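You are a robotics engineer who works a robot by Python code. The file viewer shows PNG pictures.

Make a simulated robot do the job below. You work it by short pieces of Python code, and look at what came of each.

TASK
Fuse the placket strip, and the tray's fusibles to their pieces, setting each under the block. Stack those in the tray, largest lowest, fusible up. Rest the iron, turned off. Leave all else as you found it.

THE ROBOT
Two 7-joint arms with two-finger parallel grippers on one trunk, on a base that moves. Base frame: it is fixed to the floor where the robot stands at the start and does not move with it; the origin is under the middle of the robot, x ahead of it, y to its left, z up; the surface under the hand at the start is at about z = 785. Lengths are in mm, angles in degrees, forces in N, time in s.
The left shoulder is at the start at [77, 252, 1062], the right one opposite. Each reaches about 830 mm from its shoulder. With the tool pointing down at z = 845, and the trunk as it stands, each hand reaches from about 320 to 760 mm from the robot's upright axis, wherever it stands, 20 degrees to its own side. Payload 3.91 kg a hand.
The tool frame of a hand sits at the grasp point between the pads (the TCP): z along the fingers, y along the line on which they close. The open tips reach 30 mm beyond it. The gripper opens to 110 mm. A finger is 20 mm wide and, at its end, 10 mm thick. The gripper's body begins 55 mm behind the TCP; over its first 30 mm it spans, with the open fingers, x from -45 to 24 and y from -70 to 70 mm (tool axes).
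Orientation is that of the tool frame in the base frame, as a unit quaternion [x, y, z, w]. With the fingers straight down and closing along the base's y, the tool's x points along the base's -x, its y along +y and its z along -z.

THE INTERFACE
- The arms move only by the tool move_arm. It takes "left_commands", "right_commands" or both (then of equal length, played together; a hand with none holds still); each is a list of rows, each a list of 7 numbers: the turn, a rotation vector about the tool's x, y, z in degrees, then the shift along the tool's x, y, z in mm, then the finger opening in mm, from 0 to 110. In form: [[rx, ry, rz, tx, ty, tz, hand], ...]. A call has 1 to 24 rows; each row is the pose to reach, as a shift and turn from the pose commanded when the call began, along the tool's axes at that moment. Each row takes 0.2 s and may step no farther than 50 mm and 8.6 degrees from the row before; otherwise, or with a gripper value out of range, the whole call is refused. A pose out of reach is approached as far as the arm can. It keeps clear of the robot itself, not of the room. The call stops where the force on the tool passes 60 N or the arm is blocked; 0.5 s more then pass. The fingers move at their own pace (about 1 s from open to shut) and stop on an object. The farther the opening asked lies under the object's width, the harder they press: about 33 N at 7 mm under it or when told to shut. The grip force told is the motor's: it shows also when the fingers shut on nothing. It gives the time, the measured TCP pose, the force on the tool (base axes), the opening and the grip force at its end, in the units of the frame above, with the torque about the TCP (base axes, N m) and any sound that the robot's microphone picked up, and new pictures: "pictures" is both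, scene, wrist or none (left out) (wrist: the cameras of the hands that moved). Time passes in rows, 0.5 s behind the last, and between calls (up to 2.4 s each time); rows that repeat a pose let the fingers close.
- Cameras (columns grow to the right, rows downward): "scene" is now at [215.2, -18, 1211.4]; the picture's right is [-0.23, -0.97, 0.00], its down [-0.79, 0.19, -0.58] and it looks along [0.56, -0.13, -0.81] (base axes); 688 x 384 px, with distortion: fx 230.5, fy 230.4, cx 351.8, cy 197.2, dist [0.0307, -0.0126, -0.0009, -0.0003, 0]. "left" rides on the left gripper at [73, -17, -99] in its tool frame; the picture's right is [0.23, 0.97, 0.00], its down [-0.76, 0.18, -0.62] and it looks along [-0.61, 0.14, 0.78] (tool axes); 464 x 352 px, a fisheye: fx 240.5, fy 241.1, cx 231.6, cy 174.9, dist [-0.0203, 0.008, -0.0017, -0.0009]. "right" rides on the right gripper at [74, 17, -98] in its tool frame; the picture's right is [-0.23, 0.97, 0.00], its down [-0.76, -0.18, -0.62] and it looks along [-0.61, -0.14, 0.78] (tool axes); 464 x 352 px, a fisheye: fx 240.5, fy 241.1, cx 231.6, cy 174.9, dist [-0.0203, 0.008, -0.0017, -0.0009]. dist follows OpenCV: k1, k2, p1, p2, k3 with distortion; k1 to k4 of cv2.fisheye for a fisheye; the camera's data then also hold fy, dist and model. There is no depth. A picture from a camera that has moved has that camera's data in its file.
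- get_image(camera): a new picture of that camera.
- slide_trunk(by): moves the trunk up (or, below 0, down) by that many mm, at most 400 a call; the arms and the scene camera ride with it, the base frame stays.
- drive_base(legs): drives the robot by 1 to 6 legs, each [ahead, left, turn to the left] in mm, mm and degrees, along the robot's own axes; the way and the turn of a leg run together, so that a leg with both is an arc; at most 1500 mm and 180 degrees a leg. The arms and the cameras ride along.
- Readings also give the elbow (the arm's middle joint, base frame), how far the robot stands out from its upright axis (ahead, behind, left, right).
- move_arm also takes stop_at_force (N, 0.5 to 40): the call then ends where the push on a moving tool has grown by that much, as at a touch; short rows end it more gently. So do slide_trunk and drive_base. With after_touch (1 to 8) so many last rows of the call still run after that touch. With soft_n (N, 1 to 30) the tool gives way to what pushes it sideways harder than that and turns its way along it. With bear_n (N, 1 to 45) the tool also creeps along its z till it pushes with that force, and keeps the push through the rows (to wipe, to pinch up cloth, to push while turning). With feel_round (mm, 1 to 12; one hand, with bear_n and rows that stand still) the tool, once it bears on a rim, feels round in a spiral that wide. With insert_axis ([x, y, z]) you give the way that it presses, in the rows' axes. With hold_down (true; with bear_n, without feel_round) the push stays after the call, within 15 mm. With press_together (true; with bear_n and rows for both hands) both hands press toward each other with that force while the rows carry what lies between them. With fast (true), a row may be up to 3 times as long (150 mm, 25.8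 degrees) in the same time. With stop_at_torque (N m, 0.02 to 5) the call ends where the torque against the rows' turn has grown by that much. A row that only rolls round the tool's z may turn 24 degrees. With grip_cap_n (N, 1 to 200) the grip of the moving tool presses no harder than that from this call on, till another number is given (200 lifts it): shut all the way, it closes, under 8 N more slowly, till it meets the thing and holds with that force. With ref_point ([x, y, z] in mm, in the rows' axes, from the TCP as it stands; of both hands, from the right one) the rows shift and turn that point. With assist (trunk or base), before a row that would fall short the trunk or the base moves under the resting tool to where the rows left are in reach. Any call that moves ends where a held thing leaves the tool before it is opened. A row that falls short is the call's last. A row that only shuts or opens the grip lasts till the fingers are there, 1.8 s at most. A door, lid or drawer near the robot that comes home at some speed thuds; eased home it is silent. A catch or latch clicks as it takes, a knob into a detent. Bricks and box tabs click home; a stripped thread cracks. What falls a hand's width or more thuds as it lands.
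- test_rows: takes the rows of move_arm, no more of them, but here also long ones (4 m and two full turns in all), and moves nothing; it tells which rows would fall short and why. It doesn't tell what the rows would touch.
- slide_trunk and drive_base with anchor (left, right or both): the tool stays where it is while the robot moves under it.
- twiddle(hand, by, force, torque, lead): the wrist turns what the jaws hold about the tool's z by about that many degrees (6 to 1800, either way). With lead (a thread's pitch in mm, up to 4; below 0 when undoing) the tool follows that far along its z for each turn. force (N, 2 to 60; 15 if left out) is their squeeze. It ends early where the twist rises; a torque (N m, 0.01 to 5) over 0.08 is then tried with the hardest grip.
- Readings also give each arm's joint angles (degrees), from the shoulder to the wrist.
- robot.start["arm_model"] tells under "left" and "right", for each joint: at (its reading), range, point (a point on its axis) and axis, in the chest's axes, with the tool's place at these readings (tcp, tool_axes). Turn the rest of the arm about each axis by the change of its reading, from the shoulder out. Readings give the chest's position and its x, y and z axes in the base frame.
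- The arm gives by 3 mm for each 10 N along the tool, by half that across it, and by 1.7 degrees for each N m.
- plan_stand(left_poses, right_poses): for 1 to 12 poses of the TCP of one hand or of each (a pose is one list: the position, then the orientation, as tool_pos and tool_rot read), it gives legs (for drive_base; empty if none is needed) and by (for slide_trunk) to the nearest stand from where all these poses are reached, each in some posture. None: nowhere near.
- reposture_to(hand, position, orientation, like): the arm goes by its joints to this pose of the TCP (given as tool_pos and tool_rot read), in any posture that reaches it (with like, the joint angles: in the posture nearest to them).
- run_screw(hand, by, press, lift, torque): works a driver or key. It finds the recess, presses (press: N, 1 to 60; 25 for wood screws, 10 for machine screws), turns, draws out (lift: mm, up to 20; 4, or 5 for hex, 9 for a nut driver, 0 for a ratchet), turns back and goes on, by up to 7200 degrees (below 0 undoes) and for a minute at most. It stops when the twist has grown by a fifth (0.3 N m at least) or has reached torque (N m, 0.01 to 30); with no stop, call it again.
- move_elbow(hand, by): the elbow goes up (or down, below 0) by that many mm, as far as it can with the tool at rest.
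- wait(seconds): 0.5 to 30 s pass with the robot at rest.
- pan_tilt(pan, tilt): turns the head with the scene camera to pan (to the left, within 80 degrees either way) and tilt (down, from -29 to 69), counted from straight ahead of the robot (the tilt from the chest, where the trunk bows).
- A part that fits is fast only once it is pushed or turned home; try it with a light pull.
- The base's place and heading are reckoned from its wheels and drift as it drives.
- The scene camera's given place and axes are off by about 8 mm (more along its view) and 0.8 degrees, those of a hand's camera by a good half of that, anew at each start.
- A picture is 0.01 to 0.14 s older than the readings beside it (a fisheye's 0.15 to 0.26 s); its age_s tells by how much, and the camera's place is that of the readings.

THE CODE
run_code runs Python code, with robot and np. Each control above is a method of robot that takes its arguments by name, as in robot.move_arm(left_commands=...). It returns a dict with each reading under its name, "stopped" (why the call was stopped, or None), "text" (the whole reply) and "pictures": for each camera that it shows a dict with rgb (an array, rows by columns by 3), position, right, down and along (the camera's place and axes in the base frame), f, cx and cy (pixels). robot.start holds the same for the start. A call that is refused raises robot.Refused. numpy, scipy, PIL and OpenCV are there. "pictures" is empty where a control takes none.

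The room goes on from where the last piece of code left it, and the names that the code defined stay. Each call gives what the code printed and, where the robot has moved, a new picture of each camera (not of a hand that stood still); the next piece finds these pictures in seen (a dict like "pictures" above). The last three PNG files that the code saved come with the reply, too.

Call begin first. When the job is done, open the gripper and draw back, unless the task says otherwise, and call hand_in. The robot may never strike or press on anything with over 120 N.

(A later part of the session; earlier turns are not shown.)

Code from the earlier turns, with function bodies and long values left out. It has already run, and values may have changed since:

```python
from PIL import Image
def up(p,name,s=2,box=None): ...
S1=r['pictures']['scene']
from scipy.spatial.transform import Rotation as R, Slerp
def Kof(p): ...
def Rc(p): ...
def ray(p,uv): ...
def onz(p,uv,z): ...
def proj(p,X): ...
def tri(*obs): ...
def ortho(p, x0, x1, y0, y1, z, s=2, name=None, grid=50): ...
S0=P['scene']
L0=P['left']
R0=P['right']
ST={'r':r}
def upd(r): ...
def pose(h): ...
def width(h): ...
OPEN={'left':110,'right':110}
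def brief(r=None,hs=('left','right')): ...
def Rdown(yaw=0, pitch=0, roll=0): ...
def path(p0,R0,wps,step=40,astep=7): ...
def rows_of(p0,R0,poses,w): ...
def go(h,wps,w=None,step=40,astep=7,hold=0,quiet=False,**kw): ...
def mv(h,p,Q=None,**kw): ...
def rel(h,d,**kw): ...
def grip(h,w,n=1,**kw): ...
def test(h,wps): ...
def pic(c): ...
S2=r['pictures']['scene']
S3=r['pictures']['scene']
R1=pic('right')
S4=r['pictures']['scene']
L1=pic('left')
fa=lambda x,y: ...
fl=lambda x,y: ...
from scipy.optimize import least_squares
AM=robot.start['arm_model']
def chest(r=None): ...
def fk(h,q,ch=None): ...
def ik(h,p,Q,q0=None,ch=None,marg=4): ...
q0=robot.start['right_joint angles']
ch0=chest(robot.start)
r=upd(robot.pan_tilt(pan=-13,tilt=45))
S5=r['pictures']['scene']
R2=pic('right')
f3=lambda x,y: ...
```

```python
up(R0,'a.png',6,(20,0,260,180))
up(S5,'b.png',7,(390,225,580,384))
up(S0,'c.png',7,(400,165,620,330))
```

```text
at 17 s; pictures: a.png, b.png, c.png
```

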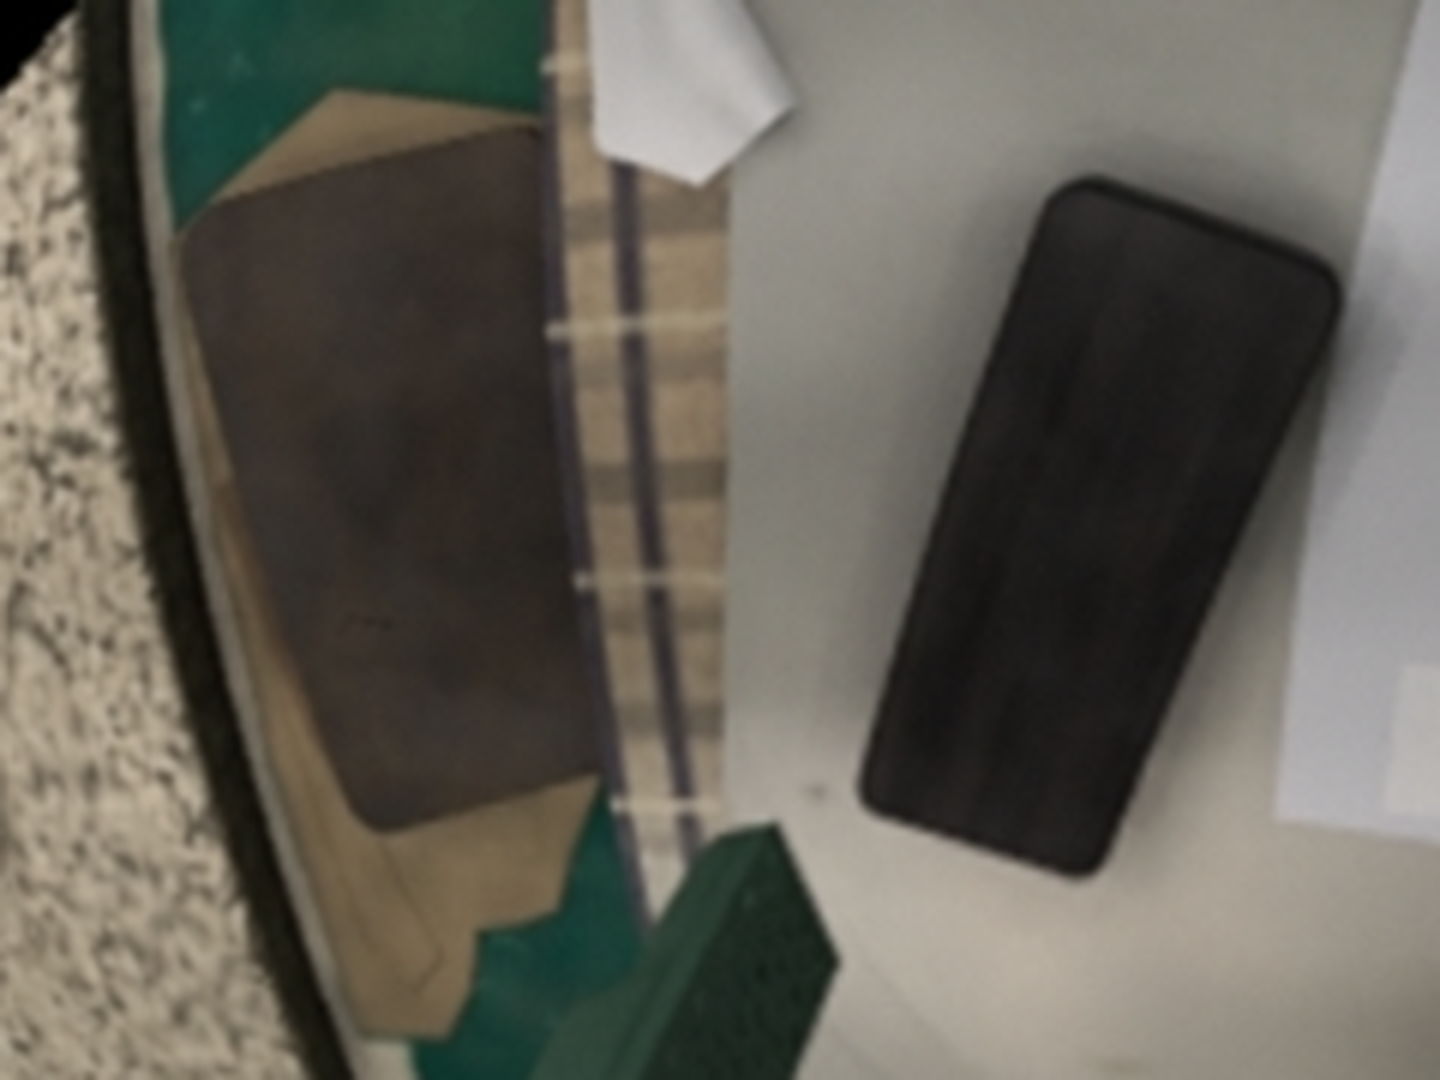

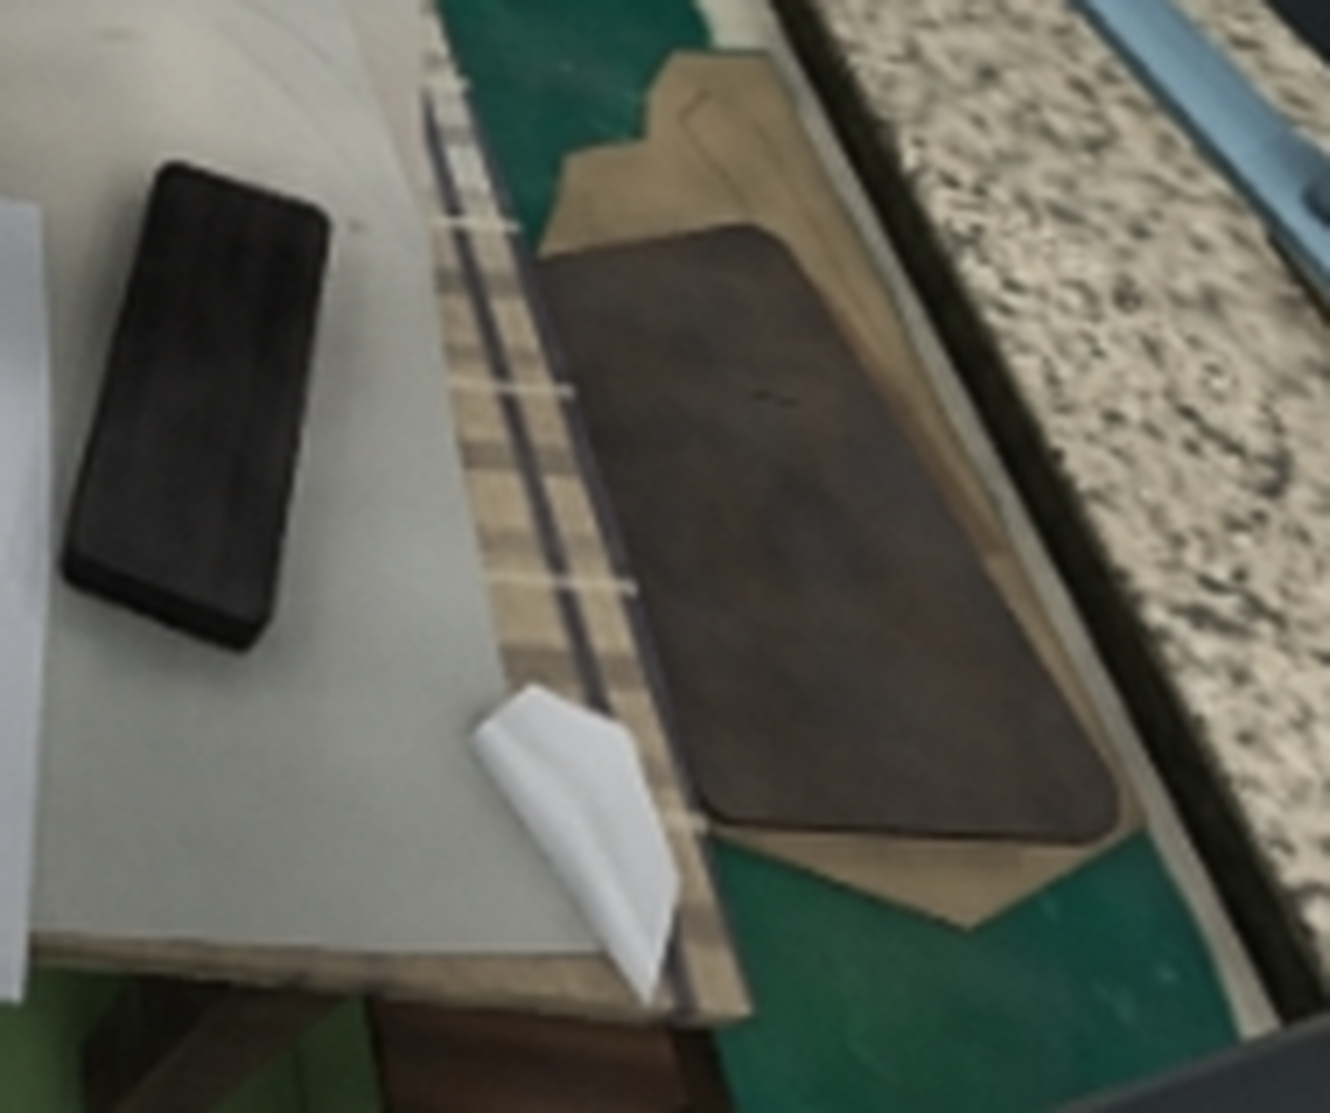

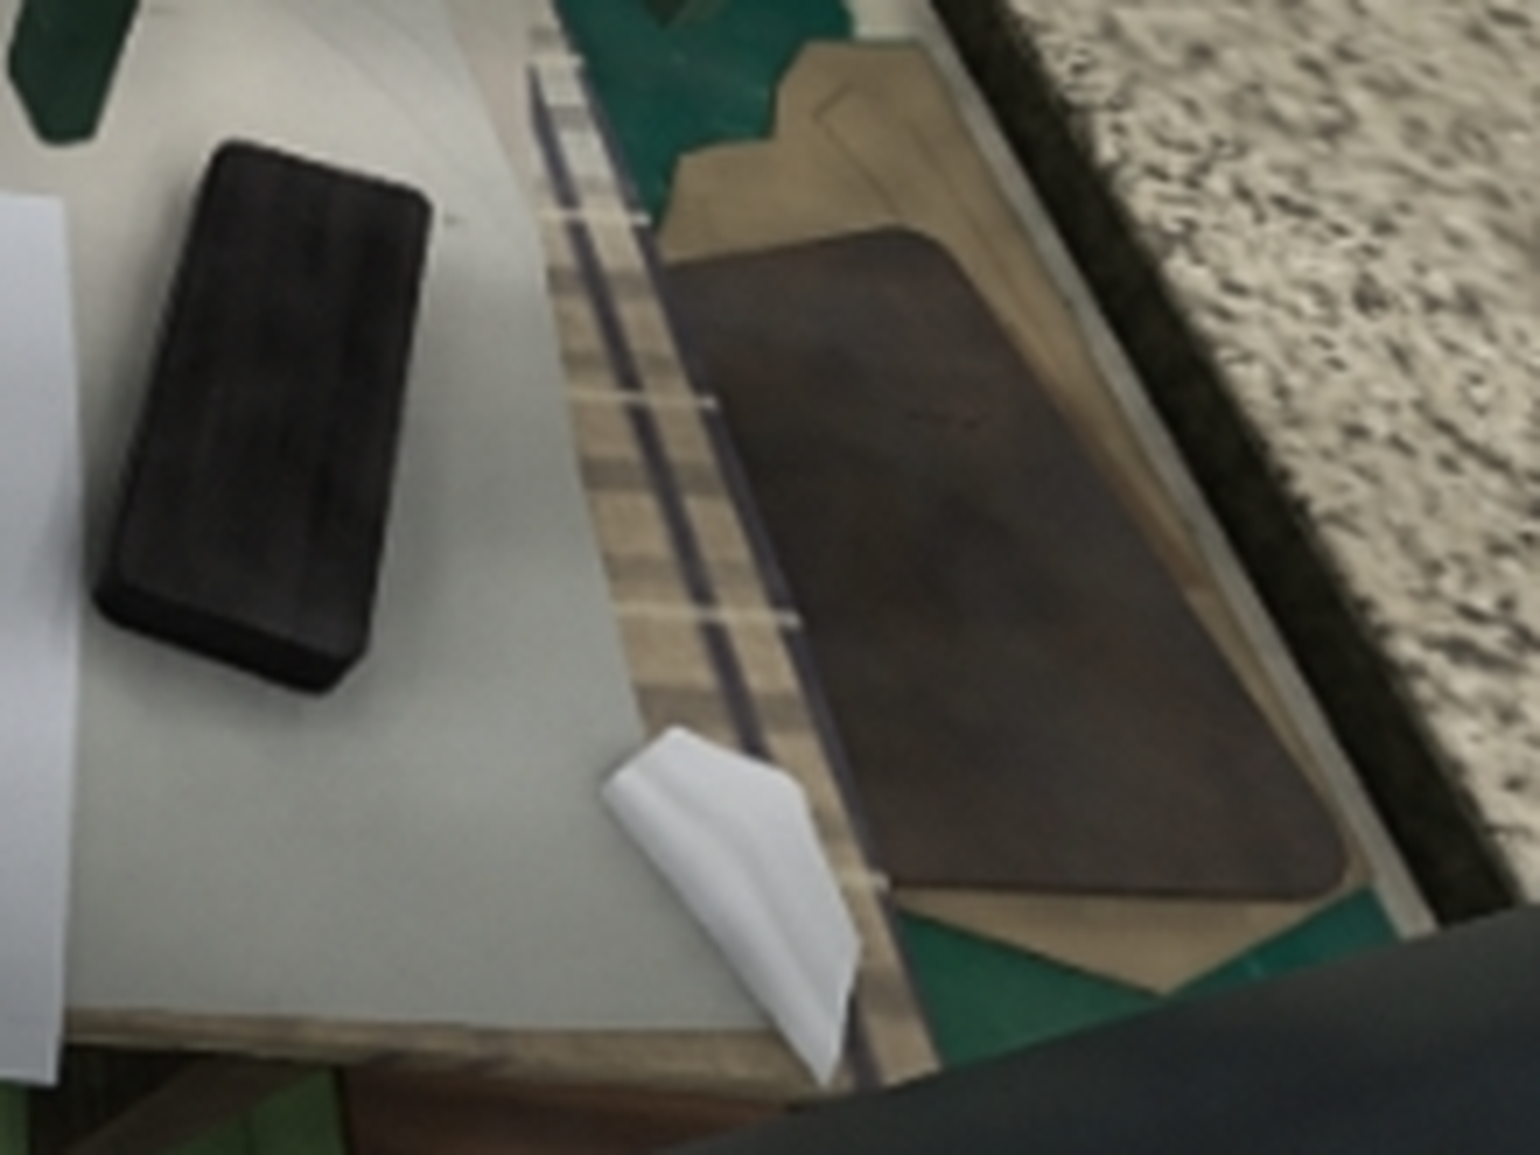

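```python
def sub(x0,y0,s): return lambda x,y:(x0+x/s-0.5,y0+y/s-0.5)
a=sub(20,0,6); b=sub(390,225,7); c=sub(400,165,7)
F={'card near':[(R0,a(337,89)),(S5,b(968,930)),(S0,c(1163,995))],
 'card notch':[(R0,a(478,932)),(S5,b(645,140)),(S0,c(773,138))],
 'card c2':[(R0,a(558,908)),(S5,b(566,157)),(S0,c(681,156))],
 'card c3':[(R0,a(447,1040)),(S5,b(673,52)),(S0,c(806,42))],
 'scratch':[(R0,a(368,622)),(S5,b(775,398)),(S0,c(945,418))],
 'rest far right':[(R0,a(368,828)),(S5,b(765,229)),(S0,c(920,232))],
 'rest near right':[(R0,a(188,232)),(S5,b(1108,830)),(S0,c(1337,888))],
 'spot':[(R0,a(818,793)),(S5,b(356,226)),(S0,c(450,219))],
 'scrap1':[(R0,a(700,186)),(S5,b(533,684)),(S0,c(677,727))],
 'scrap2':[(R0,a(795,105)),(S5,b(473,735)),(S0,c(603,790))],
 'st1':[(R0,a(550,331)),(S5,b(632,588)),(S0,c(796,619))],
 'st2':[(R0,a(577,581)),(S5,b(570,391)),(S0,c(714,403))],
 'st3':[(R0,a(614,804)),(S5,b(516,228)),(S0,c(646,218))],
 'cloth corner':[(R0,a(1277,818)),(S5,b(39,204)),(S0,c(62,198)),(L1,fl(62,190))],
 'screw1':[(S0,fa(1105,340)),(L1,fl(148,305)),(R2,f3(699,450))],
 'screw2':[(S0,fa(1113,183)),(L1,fl(110,458)),(R2,f3(804,435))],
 'dial':[(S0,fa(595,487)),(L1,fl(578,388)),(R2,f3(654,183))],
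 'mark':[(S0,fa(507,525)),(L1,fl(660,402)),(R2,f3(647,134))],
 'lamp':[(S0,fa(1027,478)),(L1,fl(250,238)),(L0,(65.5,98.5)),(S1,(213.5,269))],
 'tip':[(S0,fa(127,532)),(L1,fl(982,568)),(L0,(183.3,143.5)),(S1,(89.5,349))],
}
for k,v in F.items(): print(k,*tri(*v))
```

```text
card near [ 207.2 -433.3  722.2] [5.3, 3.0, 4.0]
card notch [ 485.9 -502.2  738.9] [2.3, 2.9, 2.0]
card c2 [ 482.  -458.2  746.6] [1.5, 2.6, 1.8]
card c3 [ 528.  -548.7  733.8] [2.2, 2.4, 2.1]
scratch [ 367.2 -472.7  749.3] [2.1, 2.2, 1.8]
rest far right [ 434.5 -521.3  742.4] [2.8, 3.0, 2.4]
rest near right [ 220.2 -503.5  720.9] [3.1, 2.4, 3.6]
spot [ 447.2 -326.9  796.8] [0.2, 1.9, 1.9]
scrap1 [ 291.5 -307.6  784.1] [3.5, 3.1, 2.4]
scrap2 [ 281.7 -280.2  784.3] [3.5, 2.6, 1.8]
st1 [ 310.3 -356.4  784.3] [3.0, 3.0, 2.4]
st2 [ 373.6 -372.9  788.6] [2.1, 2.6, 1.4]
st3 [ 432.6 -384.2  798.6] [1.1, 2.7, 1.8]
cloth corner [ 491.7 -217.9  787.6] [3.0, 5.3, 2.1, 9.7]
screw1 [ 492.9 -121.9  893.8] [4.2, 6.5, 2.7]
screw2 [ 533.6 -135.3  893.3] [4.5, 6.6, 2.5]
dial [522.5 -25.9 843.3] [5.6, 6.7, 2.4]
mark [528.5  -7.1 829.6] [6.4, 7.1, 2.4]
lamp [472.4 -98.3 887.4] [4.2, 6.4, 1.5, 4.2]
tip [561.9  78.5 815.1] [6.6, 6.6, 1.5, 3.4]
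at 17 s; pictures: none, as the robot has not moved
```

```python
CAL=[]
def snap(c,name=None,s=3):
    p=dict(pic(c)); 
    if c!='scene': p['tp'],p['tq']=pose(c)
    p['cam']=c; p['base']=list(ST['r']['robot x, y, heading']); CAL.append(p)
    if name: up(p,name,s)
    return p
def settle(h,n=1):
    return upd(robot.move_arm(**{h+'_commands':[[0,0,0,0,0,0,OPEN[h]]]*n}))
snap('right'); snap('left')
mv('right',[380,-340,1000],Rdown(-105),hold=2); R3=snap('right','a.png')
mv('right',[300,-440,980],Rdown(-20,5),hold=2); R4=snap('right','b.png')
mv('right',[430,-440,980],Rdown(-180,0),hold=2); R5=snap('right','c.png')
```

```text
t 19.6 stopped: None | base [0.4, -2.0, -0.0] trunk [-440.0, 74.0]
  right [376.2, -338.7, 1002.8] z [-0.003, -0.002, -1.0] y [0.965, -0.263, -0.002] F [-0.6, 0.3, 0.7] T [-0.05, 0.0, 0.02] w 110.2 g 0.1 J [101.4, 74.4, -74.9, 127.9, -89.6, 95.5, -21.6]
  * left_mean force [0.28, -0.02, 0.17]
  * right_mean force [-0.55, -0.34, 0.11]
  * right joints allow a turn about the tool's z of [190.0, -150.0]
t 22.8 stopped: None | base [0.3, -2.1, -0.0] trunk [-440.0, 74.0]
  right [303.1, -437.3, 977.8] z [0.082, -0.028, -0.996] y [0.337, 0.941, 0.001] F [-0.2, -0.1, -0.2] T [-0.02, 0.0, -0.02] w 110.2 g 0.0 J [92.7, 101.3, -74.8, 136.1, -94.6, 81.5, -124.3]
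  * left_mean force [0.17, 0.13, 0.32]
  * right_mean force [0.22, -0.21, -0.41]
  * right joints allow a turn about the tool's z of [290.0, -40.0]
t 28.0 stopped: None | base [0.3, -2.1, -0.0] trunk [-440.0, 74.0]
  right [428.9, -441.8, 981.6] z [0.002, -0.002, -1.0] y [-0.004, -1.0, 0.002] F [0.0, -0.1, -0.6] T [0.02, -0.01, 0.03] w 110.2 g 0.1 J [97.1, 77.8, -74.6, 108.6, -92.9, 91.7, 30.6]
  * left_mean force [0.4, 0.13, -0.34]
  * right_mean force [-0.41, -0.18, -0.03]
  * right joints allow a turn about the tool's z of [140.0, -200.0]
at 28 s; pictures: scene, right, a.png, b.png, c.png
```

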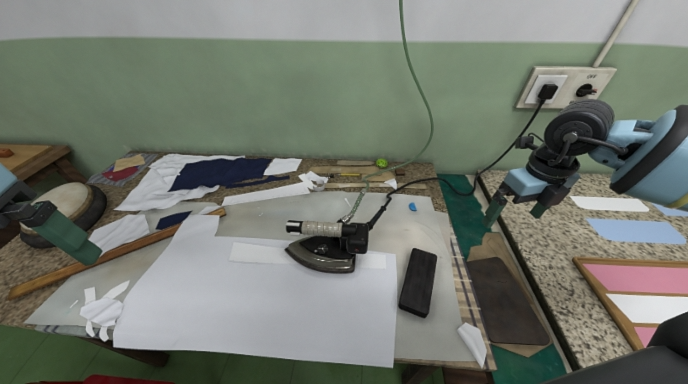

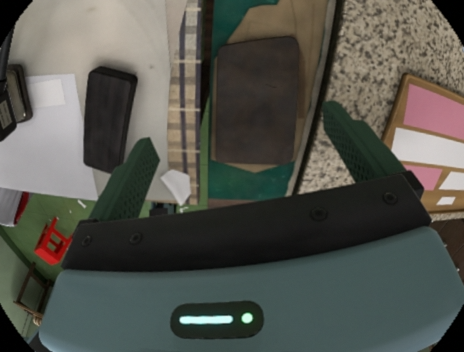

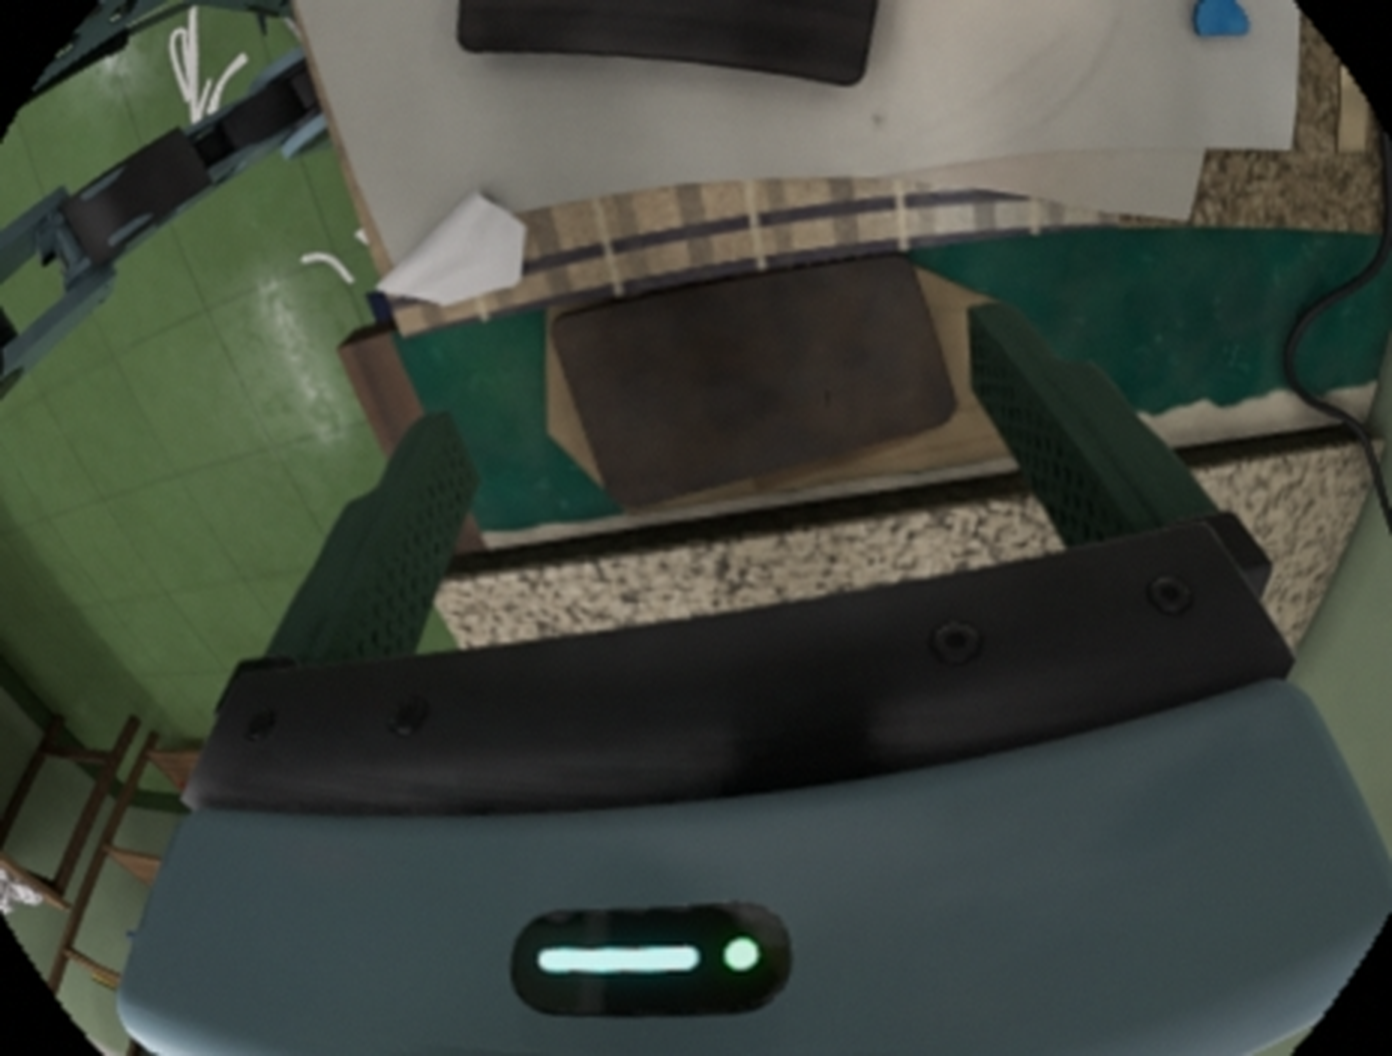

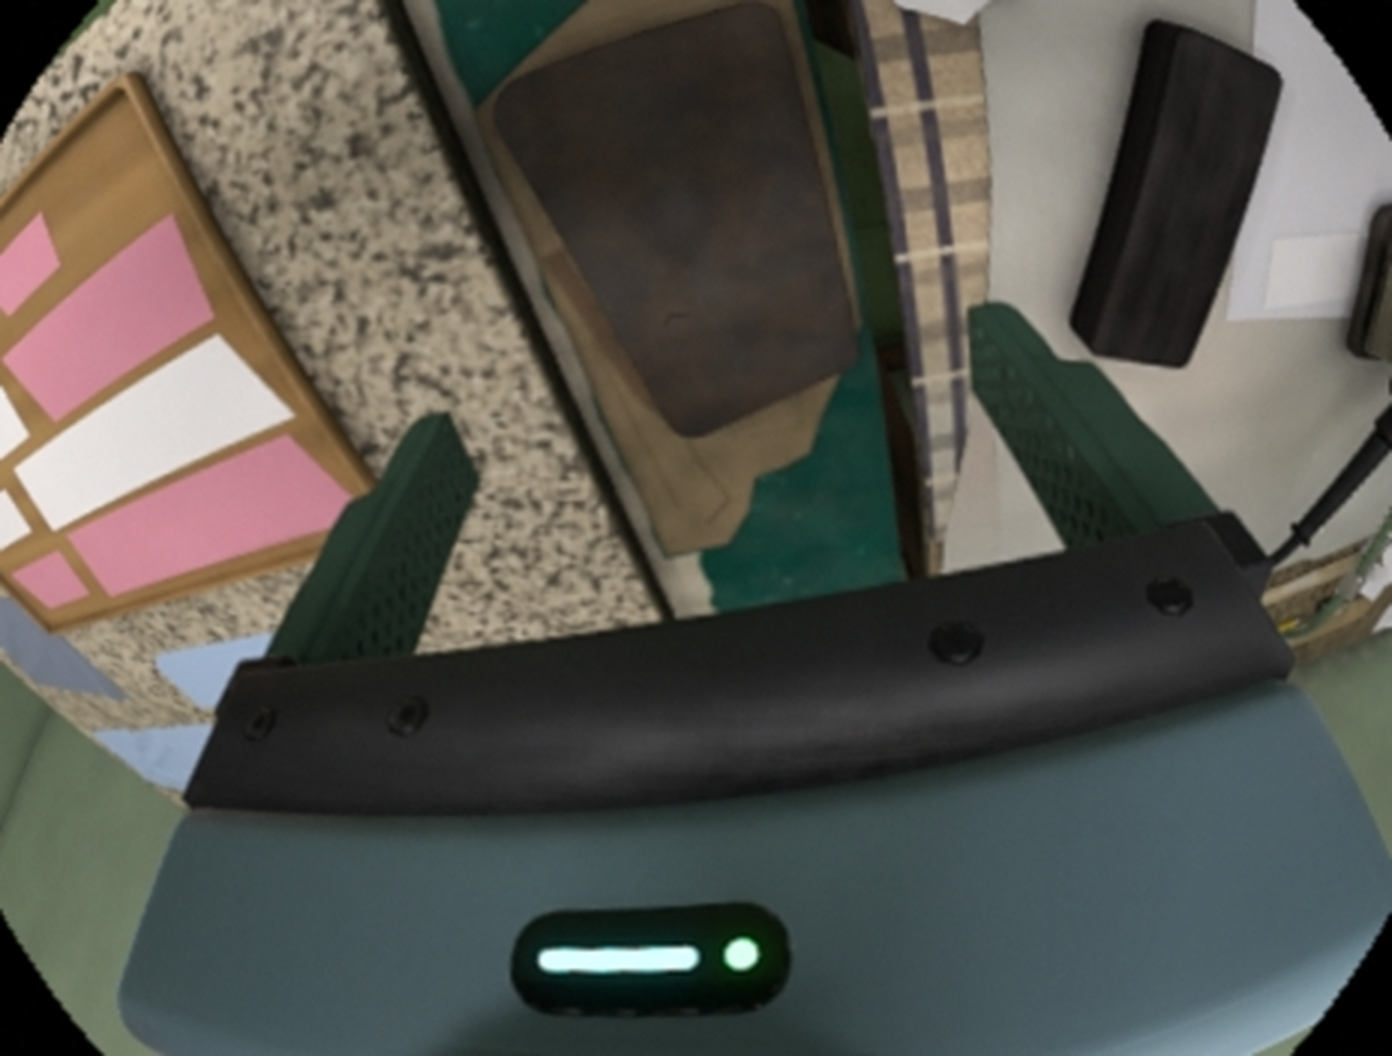

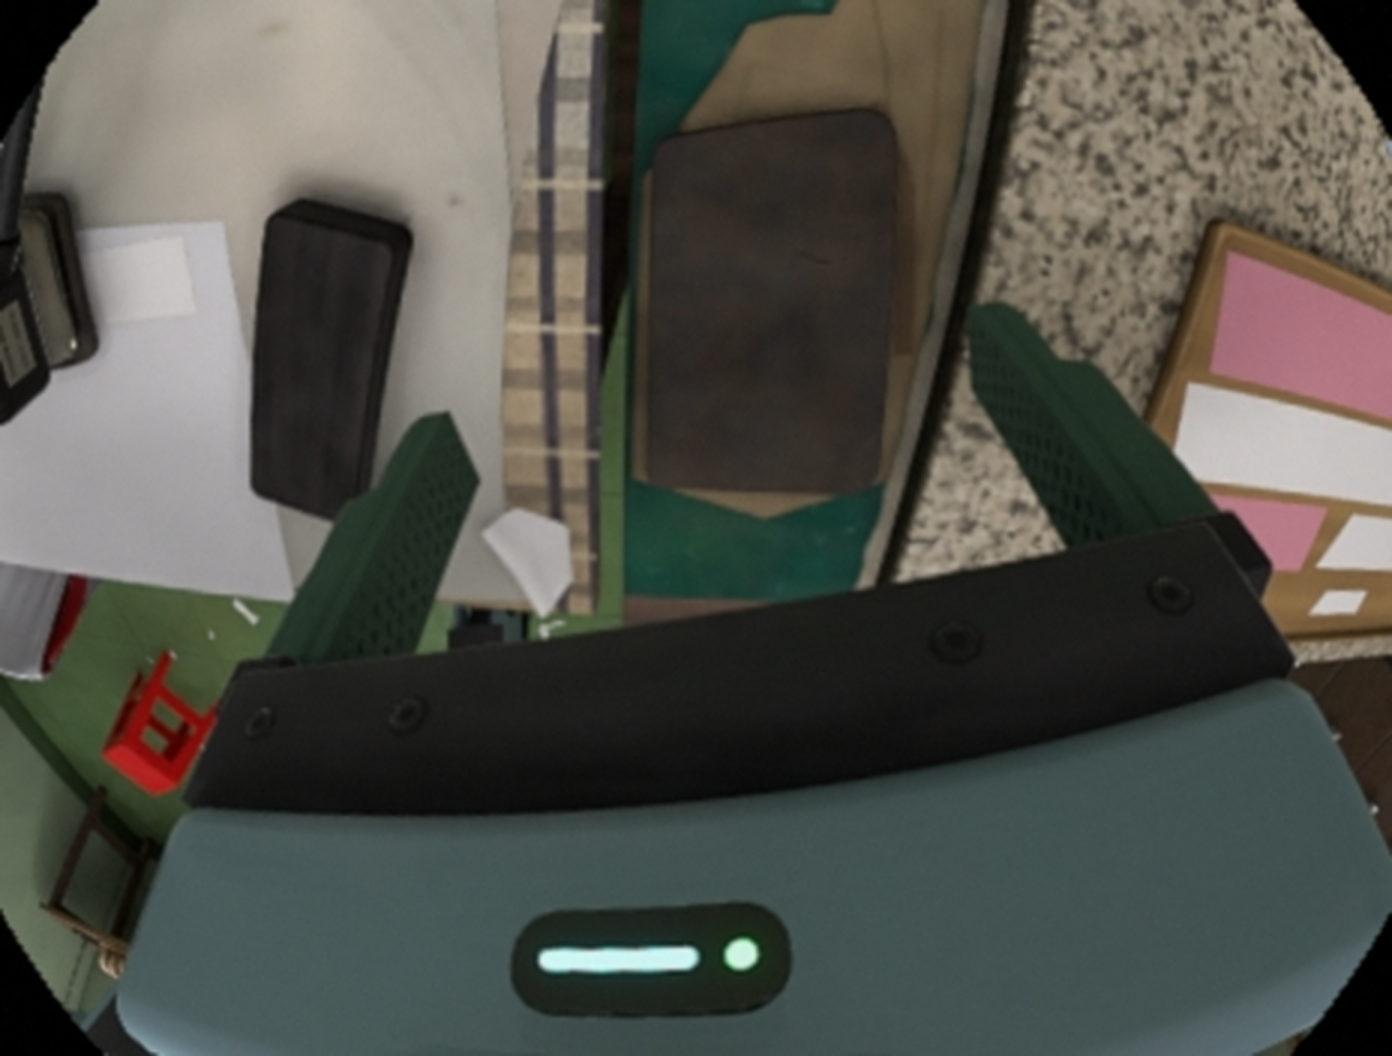

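```python
for p,cn in ((S0,'scene'),(S1,'scene'),(S2,'scene'),(S3,'scene'),(S4,'scene'),(S5,'scene'),(R0,'right'),(R1,'right'),(R2,'right'),(L0,'left'),(L1,'left')): p['cam']=cn
add={'card near':[(R3,(548,433)),(R5,(768,519))],
'card notch':[(R4,(755,479))],'card c2':[(R4,(808,453)),(R5,(748,25))],
'scratch':[(R3,(828,396)),(R4,(679,318)),(R5,(815,259))],
'spot':[(R3,(878,120)),(R5,(454,201))],
'scrap1':[(R3,(525,228)),(R4,(965,23)),(R5,(517,508))],
'scrap2':[(R3,(478,193)),(R5,(483,533))],
'st1':[(R3,(619,293)),(R4,(872,114)),(R5,(598,455))],
'st2':[(R3,(763,268)),(R4,(897,258)),(R5,(600,329))],
'st3':[(R3,(905,249)),(R4,(914,383)),(R5,(602,185))],
'cloth corner':[(R4,(1227,320)),(R5,(223,222))],
'strip fr':[(R4,(1266,308)),(R5,(183,237))],'strip nr':[(R4,(1272,238)),(R5,(194,314))],
'pinkA':[(R4,(354,499)),(R5,(1227,250)),(R1,(762,324))],
'pinkB':[(R4,(291,435)),(R5,(1211,370)),(R1,(641,304))],
'whiteA':[(R4,(294,415)),(R5,(1189,382)),(R1,(634,279))],
'whiteB':[(R4,(219,334)),(R1,(525,264))],
'pinkC':[(R4,(214,317)),(R1,(513,250))],'pinkD':[(R4,(172,213)),(R1,(427,203))],
'pinkE':[(R4,(55,422)),(R5,(1328,507))],
}
for k,v in add.items(): F.setdefault(k,[]).extend([(p,f3(*uv)) for p,uv in v])
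F['strip nr']+= [(S0,(397.2,209.0)),(L1,fl(172,75))]
f23=lambda x,y:(x/2.3-0.5,y/2.3-0.5)
F['pinkA']+=[(S3,f23(1181,731)),(S4,f23(868,605))]; F['pinkB']+=[(S3,f23(1247,783)),(S4,f23(910,622))]; F['whiteA']+=[(S3,f23(1246,795)),(S4,f23(912,629))];F['whiteB']+=[(S3,f23(1317,851)),(S4,f23(957,649))]
CORR={c:np.zeros(6) for c in('scene','left','right')}
def cor(p,C=None):
    x=(C or CORR)[p['cam']]; M=Rc(p); q=dict(p); M2=M@R.from_rotvec(x[:3],degrees=True).as_matrix()
    q['position']=np.array(p['position'])+M@x[3:]; q['right'],q['down'],q['along']=M2.T; return q
def bundle(F,zfix={}):
    names=list(F); X0=np.array([tri(*[(cor(p),uv) for p,uv in F[k]])[0] for k in names]); cams=['scene','left','right']
    def res(x):
        C={c:x[6*i:6*i+6] for i,c in enumerate(cams)}; X=x[18:].reshape(-1,3); o=[]; cache={}
        for k,Xk in zip(names,X):
            for p,uv in F[k]:
                if id(p) not in cache: cache[id(p)]=cor(p,C)
                o+=list((proj(cache[id(p)],Xk)[0]-uv)/0.6)
            if k in zfix: o.append((Xk[2]-zfix[k][0])/zfix[k][1])
        for c,s in zip(cams,(1,.6,.6)): o+=list(C[c][:3]/(0.6*s))+list(C[c][3:]/(6*s))
        return np.array(o)
    s=least_squares(res,np.r_[np.concatenate([CORR[c] for c in cams]),X0.ravel()],loss='soft_l1',max_nfev=25)
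    for i,c in enumerate(cams): CORR[c]=s.x[6*i:6*i+6]; print(c,np.round(CORR[c],2).tolist())
    X=dict(zip(names,s.x[18:].reshape(-1,3)))
    for k in names: print(k,X[k],[round(float(np.linalg.norm(proj(cor(p),X[k])[0]-uv)),1) for p,uv in F[k]])
    return X
X=bundle(F)
```

```text
scene [0.96, -0.12, 0.05, 6.66, 1.96, 6.6]
left [0.06, 0.11, 0.5, 0.82, 1.64, -0.6]
right [-0.36, -0.04, -0.45, -2.71, 6.42, -1.68]
card near [ 216.4 -434.6  729.7] [0.5, 0.1, 0.3, 0.2, 0.6]
card notch [ 500.9 -518.3  731.2] [0.3, 0.2, 0.3, 0.4]
card c2 [ 501.2 -480.1  730.6] [0.4, 0.2, 0.1, 0.5, 0.4]
card c3 [ 544.6 -566.9  725.4] [0.3, 0.1, 0.2]
scratch [ 379.5 -489.1  738.9] [1.0, 0.7, 0.3, 1.2, 3.4, 0.8]
rest far right [ 446.3 -534.1  737.9] [0.4, 0.1, 0.4]
rest near right [ 229.6 -506.   726.1] [1.0, 1.3, 0.3]
spot [ 460.7 -340.1  787. ] [0.2, 0.1, 0.3, 0.2, 0.1]
scrap1 [ 299.  -311.3  789.2] [0.4, 0.6, 0.4, 0.2, 0.4, 0.4]
scrap2 [ 288.8 -285.2  787.8] [0.8, 0.3, 0.3, 0.4, 0.9]
st1 [ 318.4 -362.7  784.9] [0.1, 0.3, 0.1, 0.2, 0.3, 0.2]
st2 [ 383.4 -383.1  784. ] [0.2, 0.0, 0.1, 0.1, 0.4, 0.2]
st3 [ 448.3 -402.7  784.8] [0.4, 0.4, 0.2, 0.2, 0.5, 0.3]
cloth corner [ 497.  -222.3  788. ] [0.1, 0.0, 0.2, 0.1, 0.5, 0.4]
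screw1 [ 489.3 -122.4  900.4] [0.0, 0.1, 0.0]
screw2 [ 529.7 -135.7  899.4] [0.2, 0.2, 0.0]
dial [518.5 -27.7 851.1] [0.2, 0.1, 0.1]
mark [524.4  -9.2 837.8] [0.2, 0.2, 0.1]
lamp [ 478.8 -106.2  875.7] [1.0, 0.7, 0.3, 0.6]
tip [576.6  76.5 795.9] [0.1, 0.2, 0.8, 0.3]
strip fr [ 500.7 -194.4  788.6] [1.0, 0.6]
strip nr [ 460.3 -181.6  789. ] [0.7, 0.7, 0.3, 0.1]
pinkA [ 366.8 -724.9  758.4] [6.4, 0.2, 0.6, 1.5, 0.3]
pinkB [ 292.1 -719.7  761.8] [1.3, 0.3, 0.6, 0.6, 0.4]
whiteA [ 285.5 -704.3  761.3] [0.4, 0.2, 0.2, 0.4, 0.6]
whiteB [ 216.8 -700.5  761.1] [1.1, 0.3, 0.1, 0.6]
pinkC [ 209.4 -691.1  763.3] [0.4, 0.4]
pinkD [ 150.5 -663.3  760.7] [0.3, 0.3]
pinkE [ 154.4 -880.   762.5] [0.1, 0.1]
at 28 s; pictures: none, as the robot has not moved
```

```python
F['pinkA']=[o for o in F['pinkA'] if o[0] is not R4]; F['scratch']=[o for o in F['scratch'] if o[0] is not R4]
import io,contextlib
with contextlib.redirect_stdout(io.StringIO()): X=bundle(F)
print(CORR)
A=ortho(cor(R5),180,560,-600,-340,735,2.2,grid=20); B=ortho(cor(R4),180,560,-600,-340,735,2.2,grid=20); C=ortho(cor(R3),180,560,-600,-340,735,2.2,grid=20)
Image.fromarray(np.hstack([A,B,C])).save('a.png')
for n,uv in [('frontL',(657,65)),('frontR',(759,55)),('rearL',(699,320)),('rearR',(795,312))]:
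    print(n,onz(cor(R2),f3(*uv),898))
for n,aa,l in [('top strip front',(102,155),(803,727)),('top strip rear',(275,158),(675,675)),('btn',(225,285),(760,590)),('black tip',(308,435),(800,550)),('heel near',(985,775),(425,130))]:
    print(n,*tri((cor(S0),fa(*aa)),(cor(L1),fl(*l))))
print('handle edges in S0 at z898',onz(cor(S0),fa(500,130),898),onz(cor(S0),fa(500,315),898))
ortho(cor(R5),280,560,-380,-160,815,4,'b.png',grid=20)
```

```text
{'scene': array([ 1. , -0.1,  0.1,  6.9,  1.9,  6.3]), 'left': array([ 0.1,  0.1,  0.5,  0.7,  1.7, -0.7]), 'right': array([-0.3, -0. , -0.4, -2.9,  6.9, -1.7])}
frontL [545.9  15.4 898. ]
frontR [576.7   3.5 898. ]
rearL [514.7 -73.6 898. ]
rearR [547.4 -86.5 898. ]
top strip front [568.7  49.3 910.6] [0.4, 0.4]
top strip rear [560.8  18.2 910.5] [0.3, 0.3]
btn [544.6  32.5 895.4] [0.7, 0.7]
black tip [564.3  29.6 830.6] [0.5, 0.5]
heel near [472.5 -98.2 789.9] [0.2, 0.2]
handle edges in S0 at z898 [573.4 -23.1 898. ] [523.4 -16.9 898. ]
at 28 s; pictures: a.png, b.png
```

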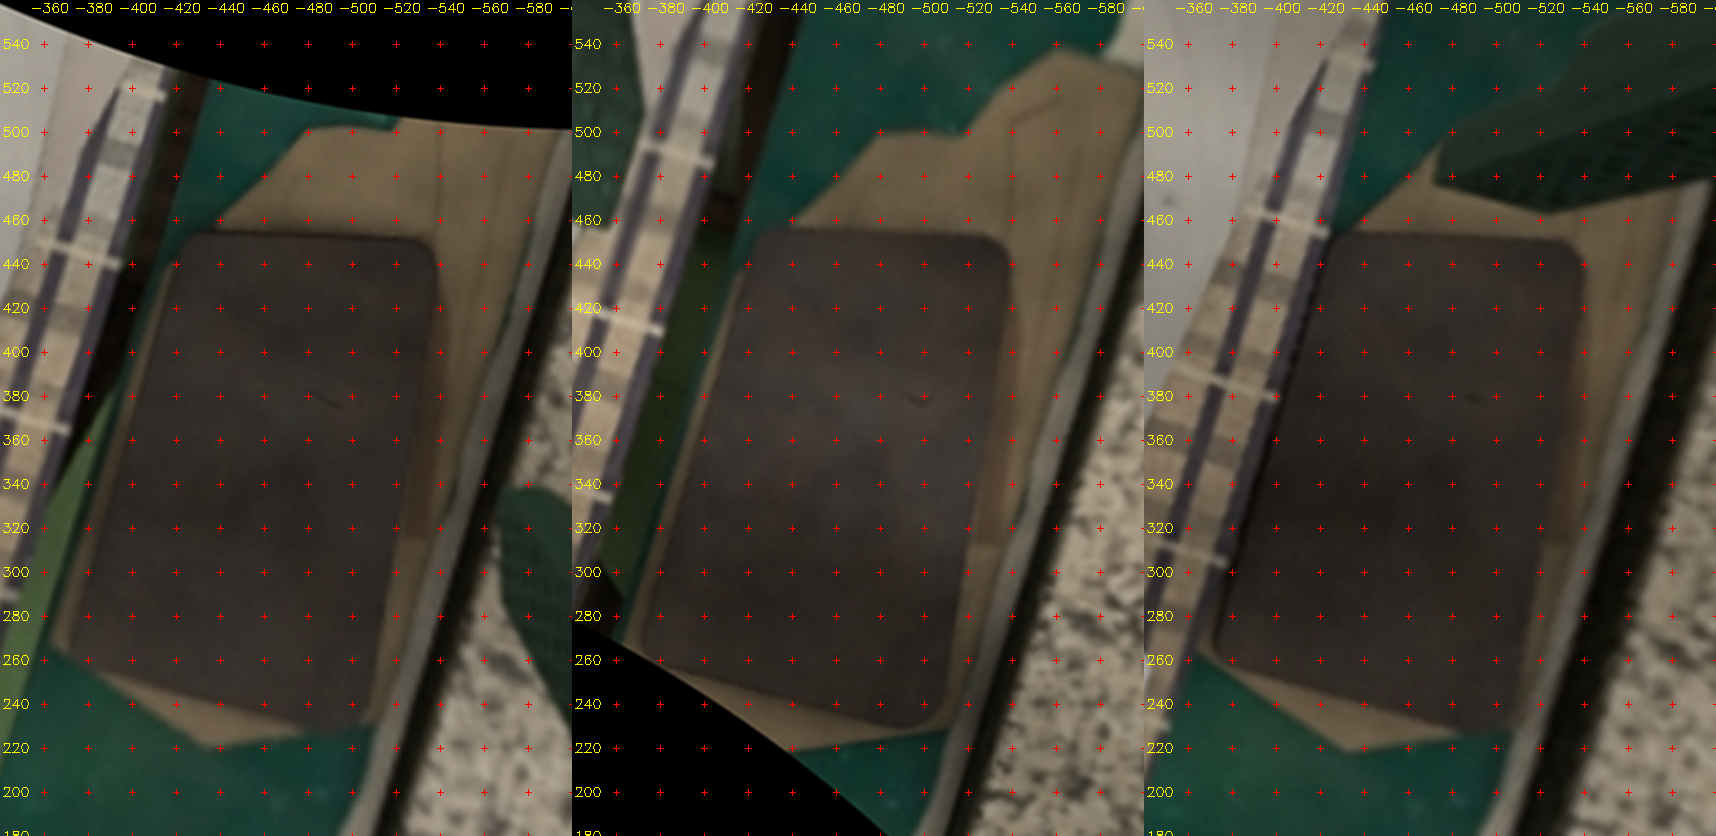

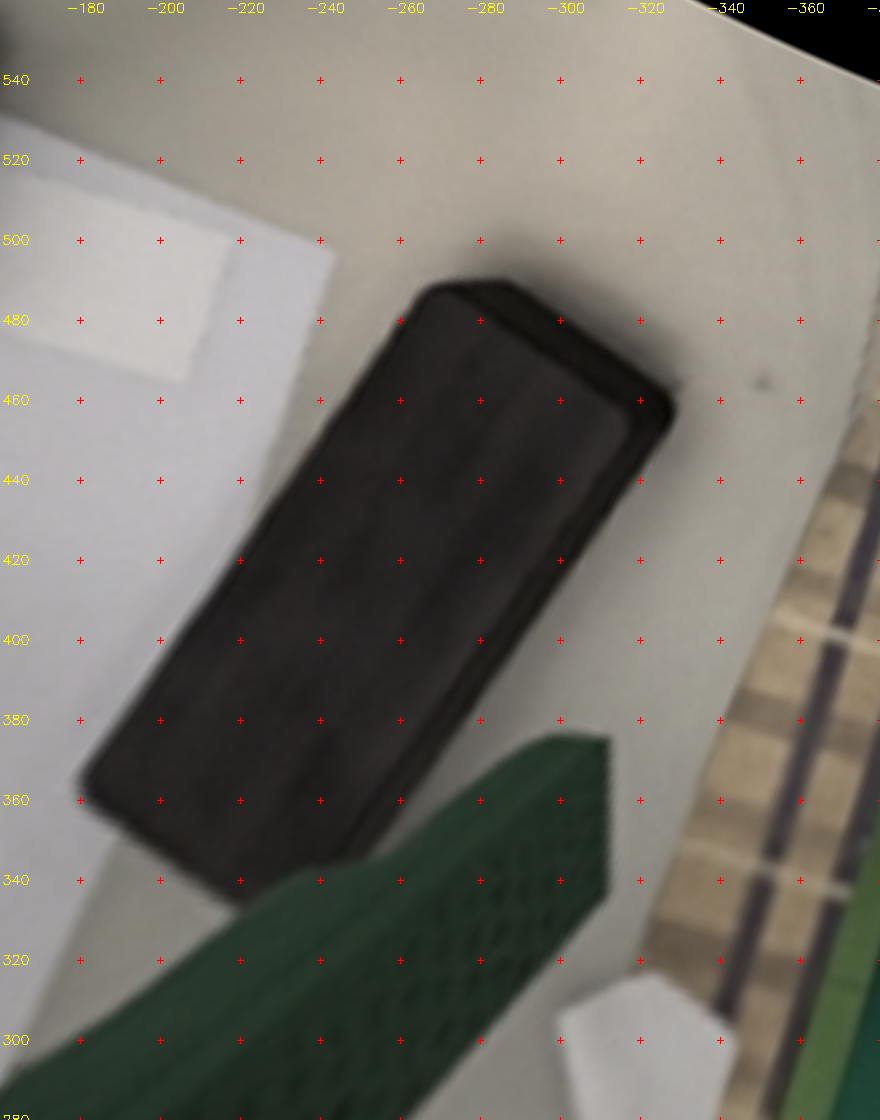

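```python
print('nut',tri((cor(S0),fa(865,135)),(cor(L1),fl(285,605)),(cor(R2),f3(880,288))))
print('valve end',tri((cor(S0),fa(815,130)),(cor(L1),fl(300,565)),(cor(R2),f3(865,240))))
go('right',[([430,-340,1010],Rdown(-140)),([546,-30,1000],Rdown(-108)),([546,-30,960],Rdown(-108))],w=70,hold=1)
R6=snap('right','a.png')
ortho(cor(R6),450,650,-160,80,894,4,'b.png',grid=20)
```

```text
nut (array([580.2, -99.5, 875.2]), [2.1, 2.1, 1.9])
valve end (array([576.9, -87.6, 875.4]), [5.1, 13.1, 10.2])
t 32.0 stopped: None | base [0.3, -2.1, -0.0] trunk [-440.0, 74.0]
  right [545.1, -29.4, 959.9] z [0.002, 0.004, -1.0] y [0.951, -0.309, 0.001] F [-0.3, -0.1, 0.8] T [-0.01, 0.03, 0.02] w 70.0 g 0.0 J [103.9, 11.7, -82.5, 75.8, -99.3, 93.3, -8.7]
  * right joints allow a turn about the tool's z of [180.0, -160.0]
at 32 s; pictures: scene, right, a.png, b.png
```

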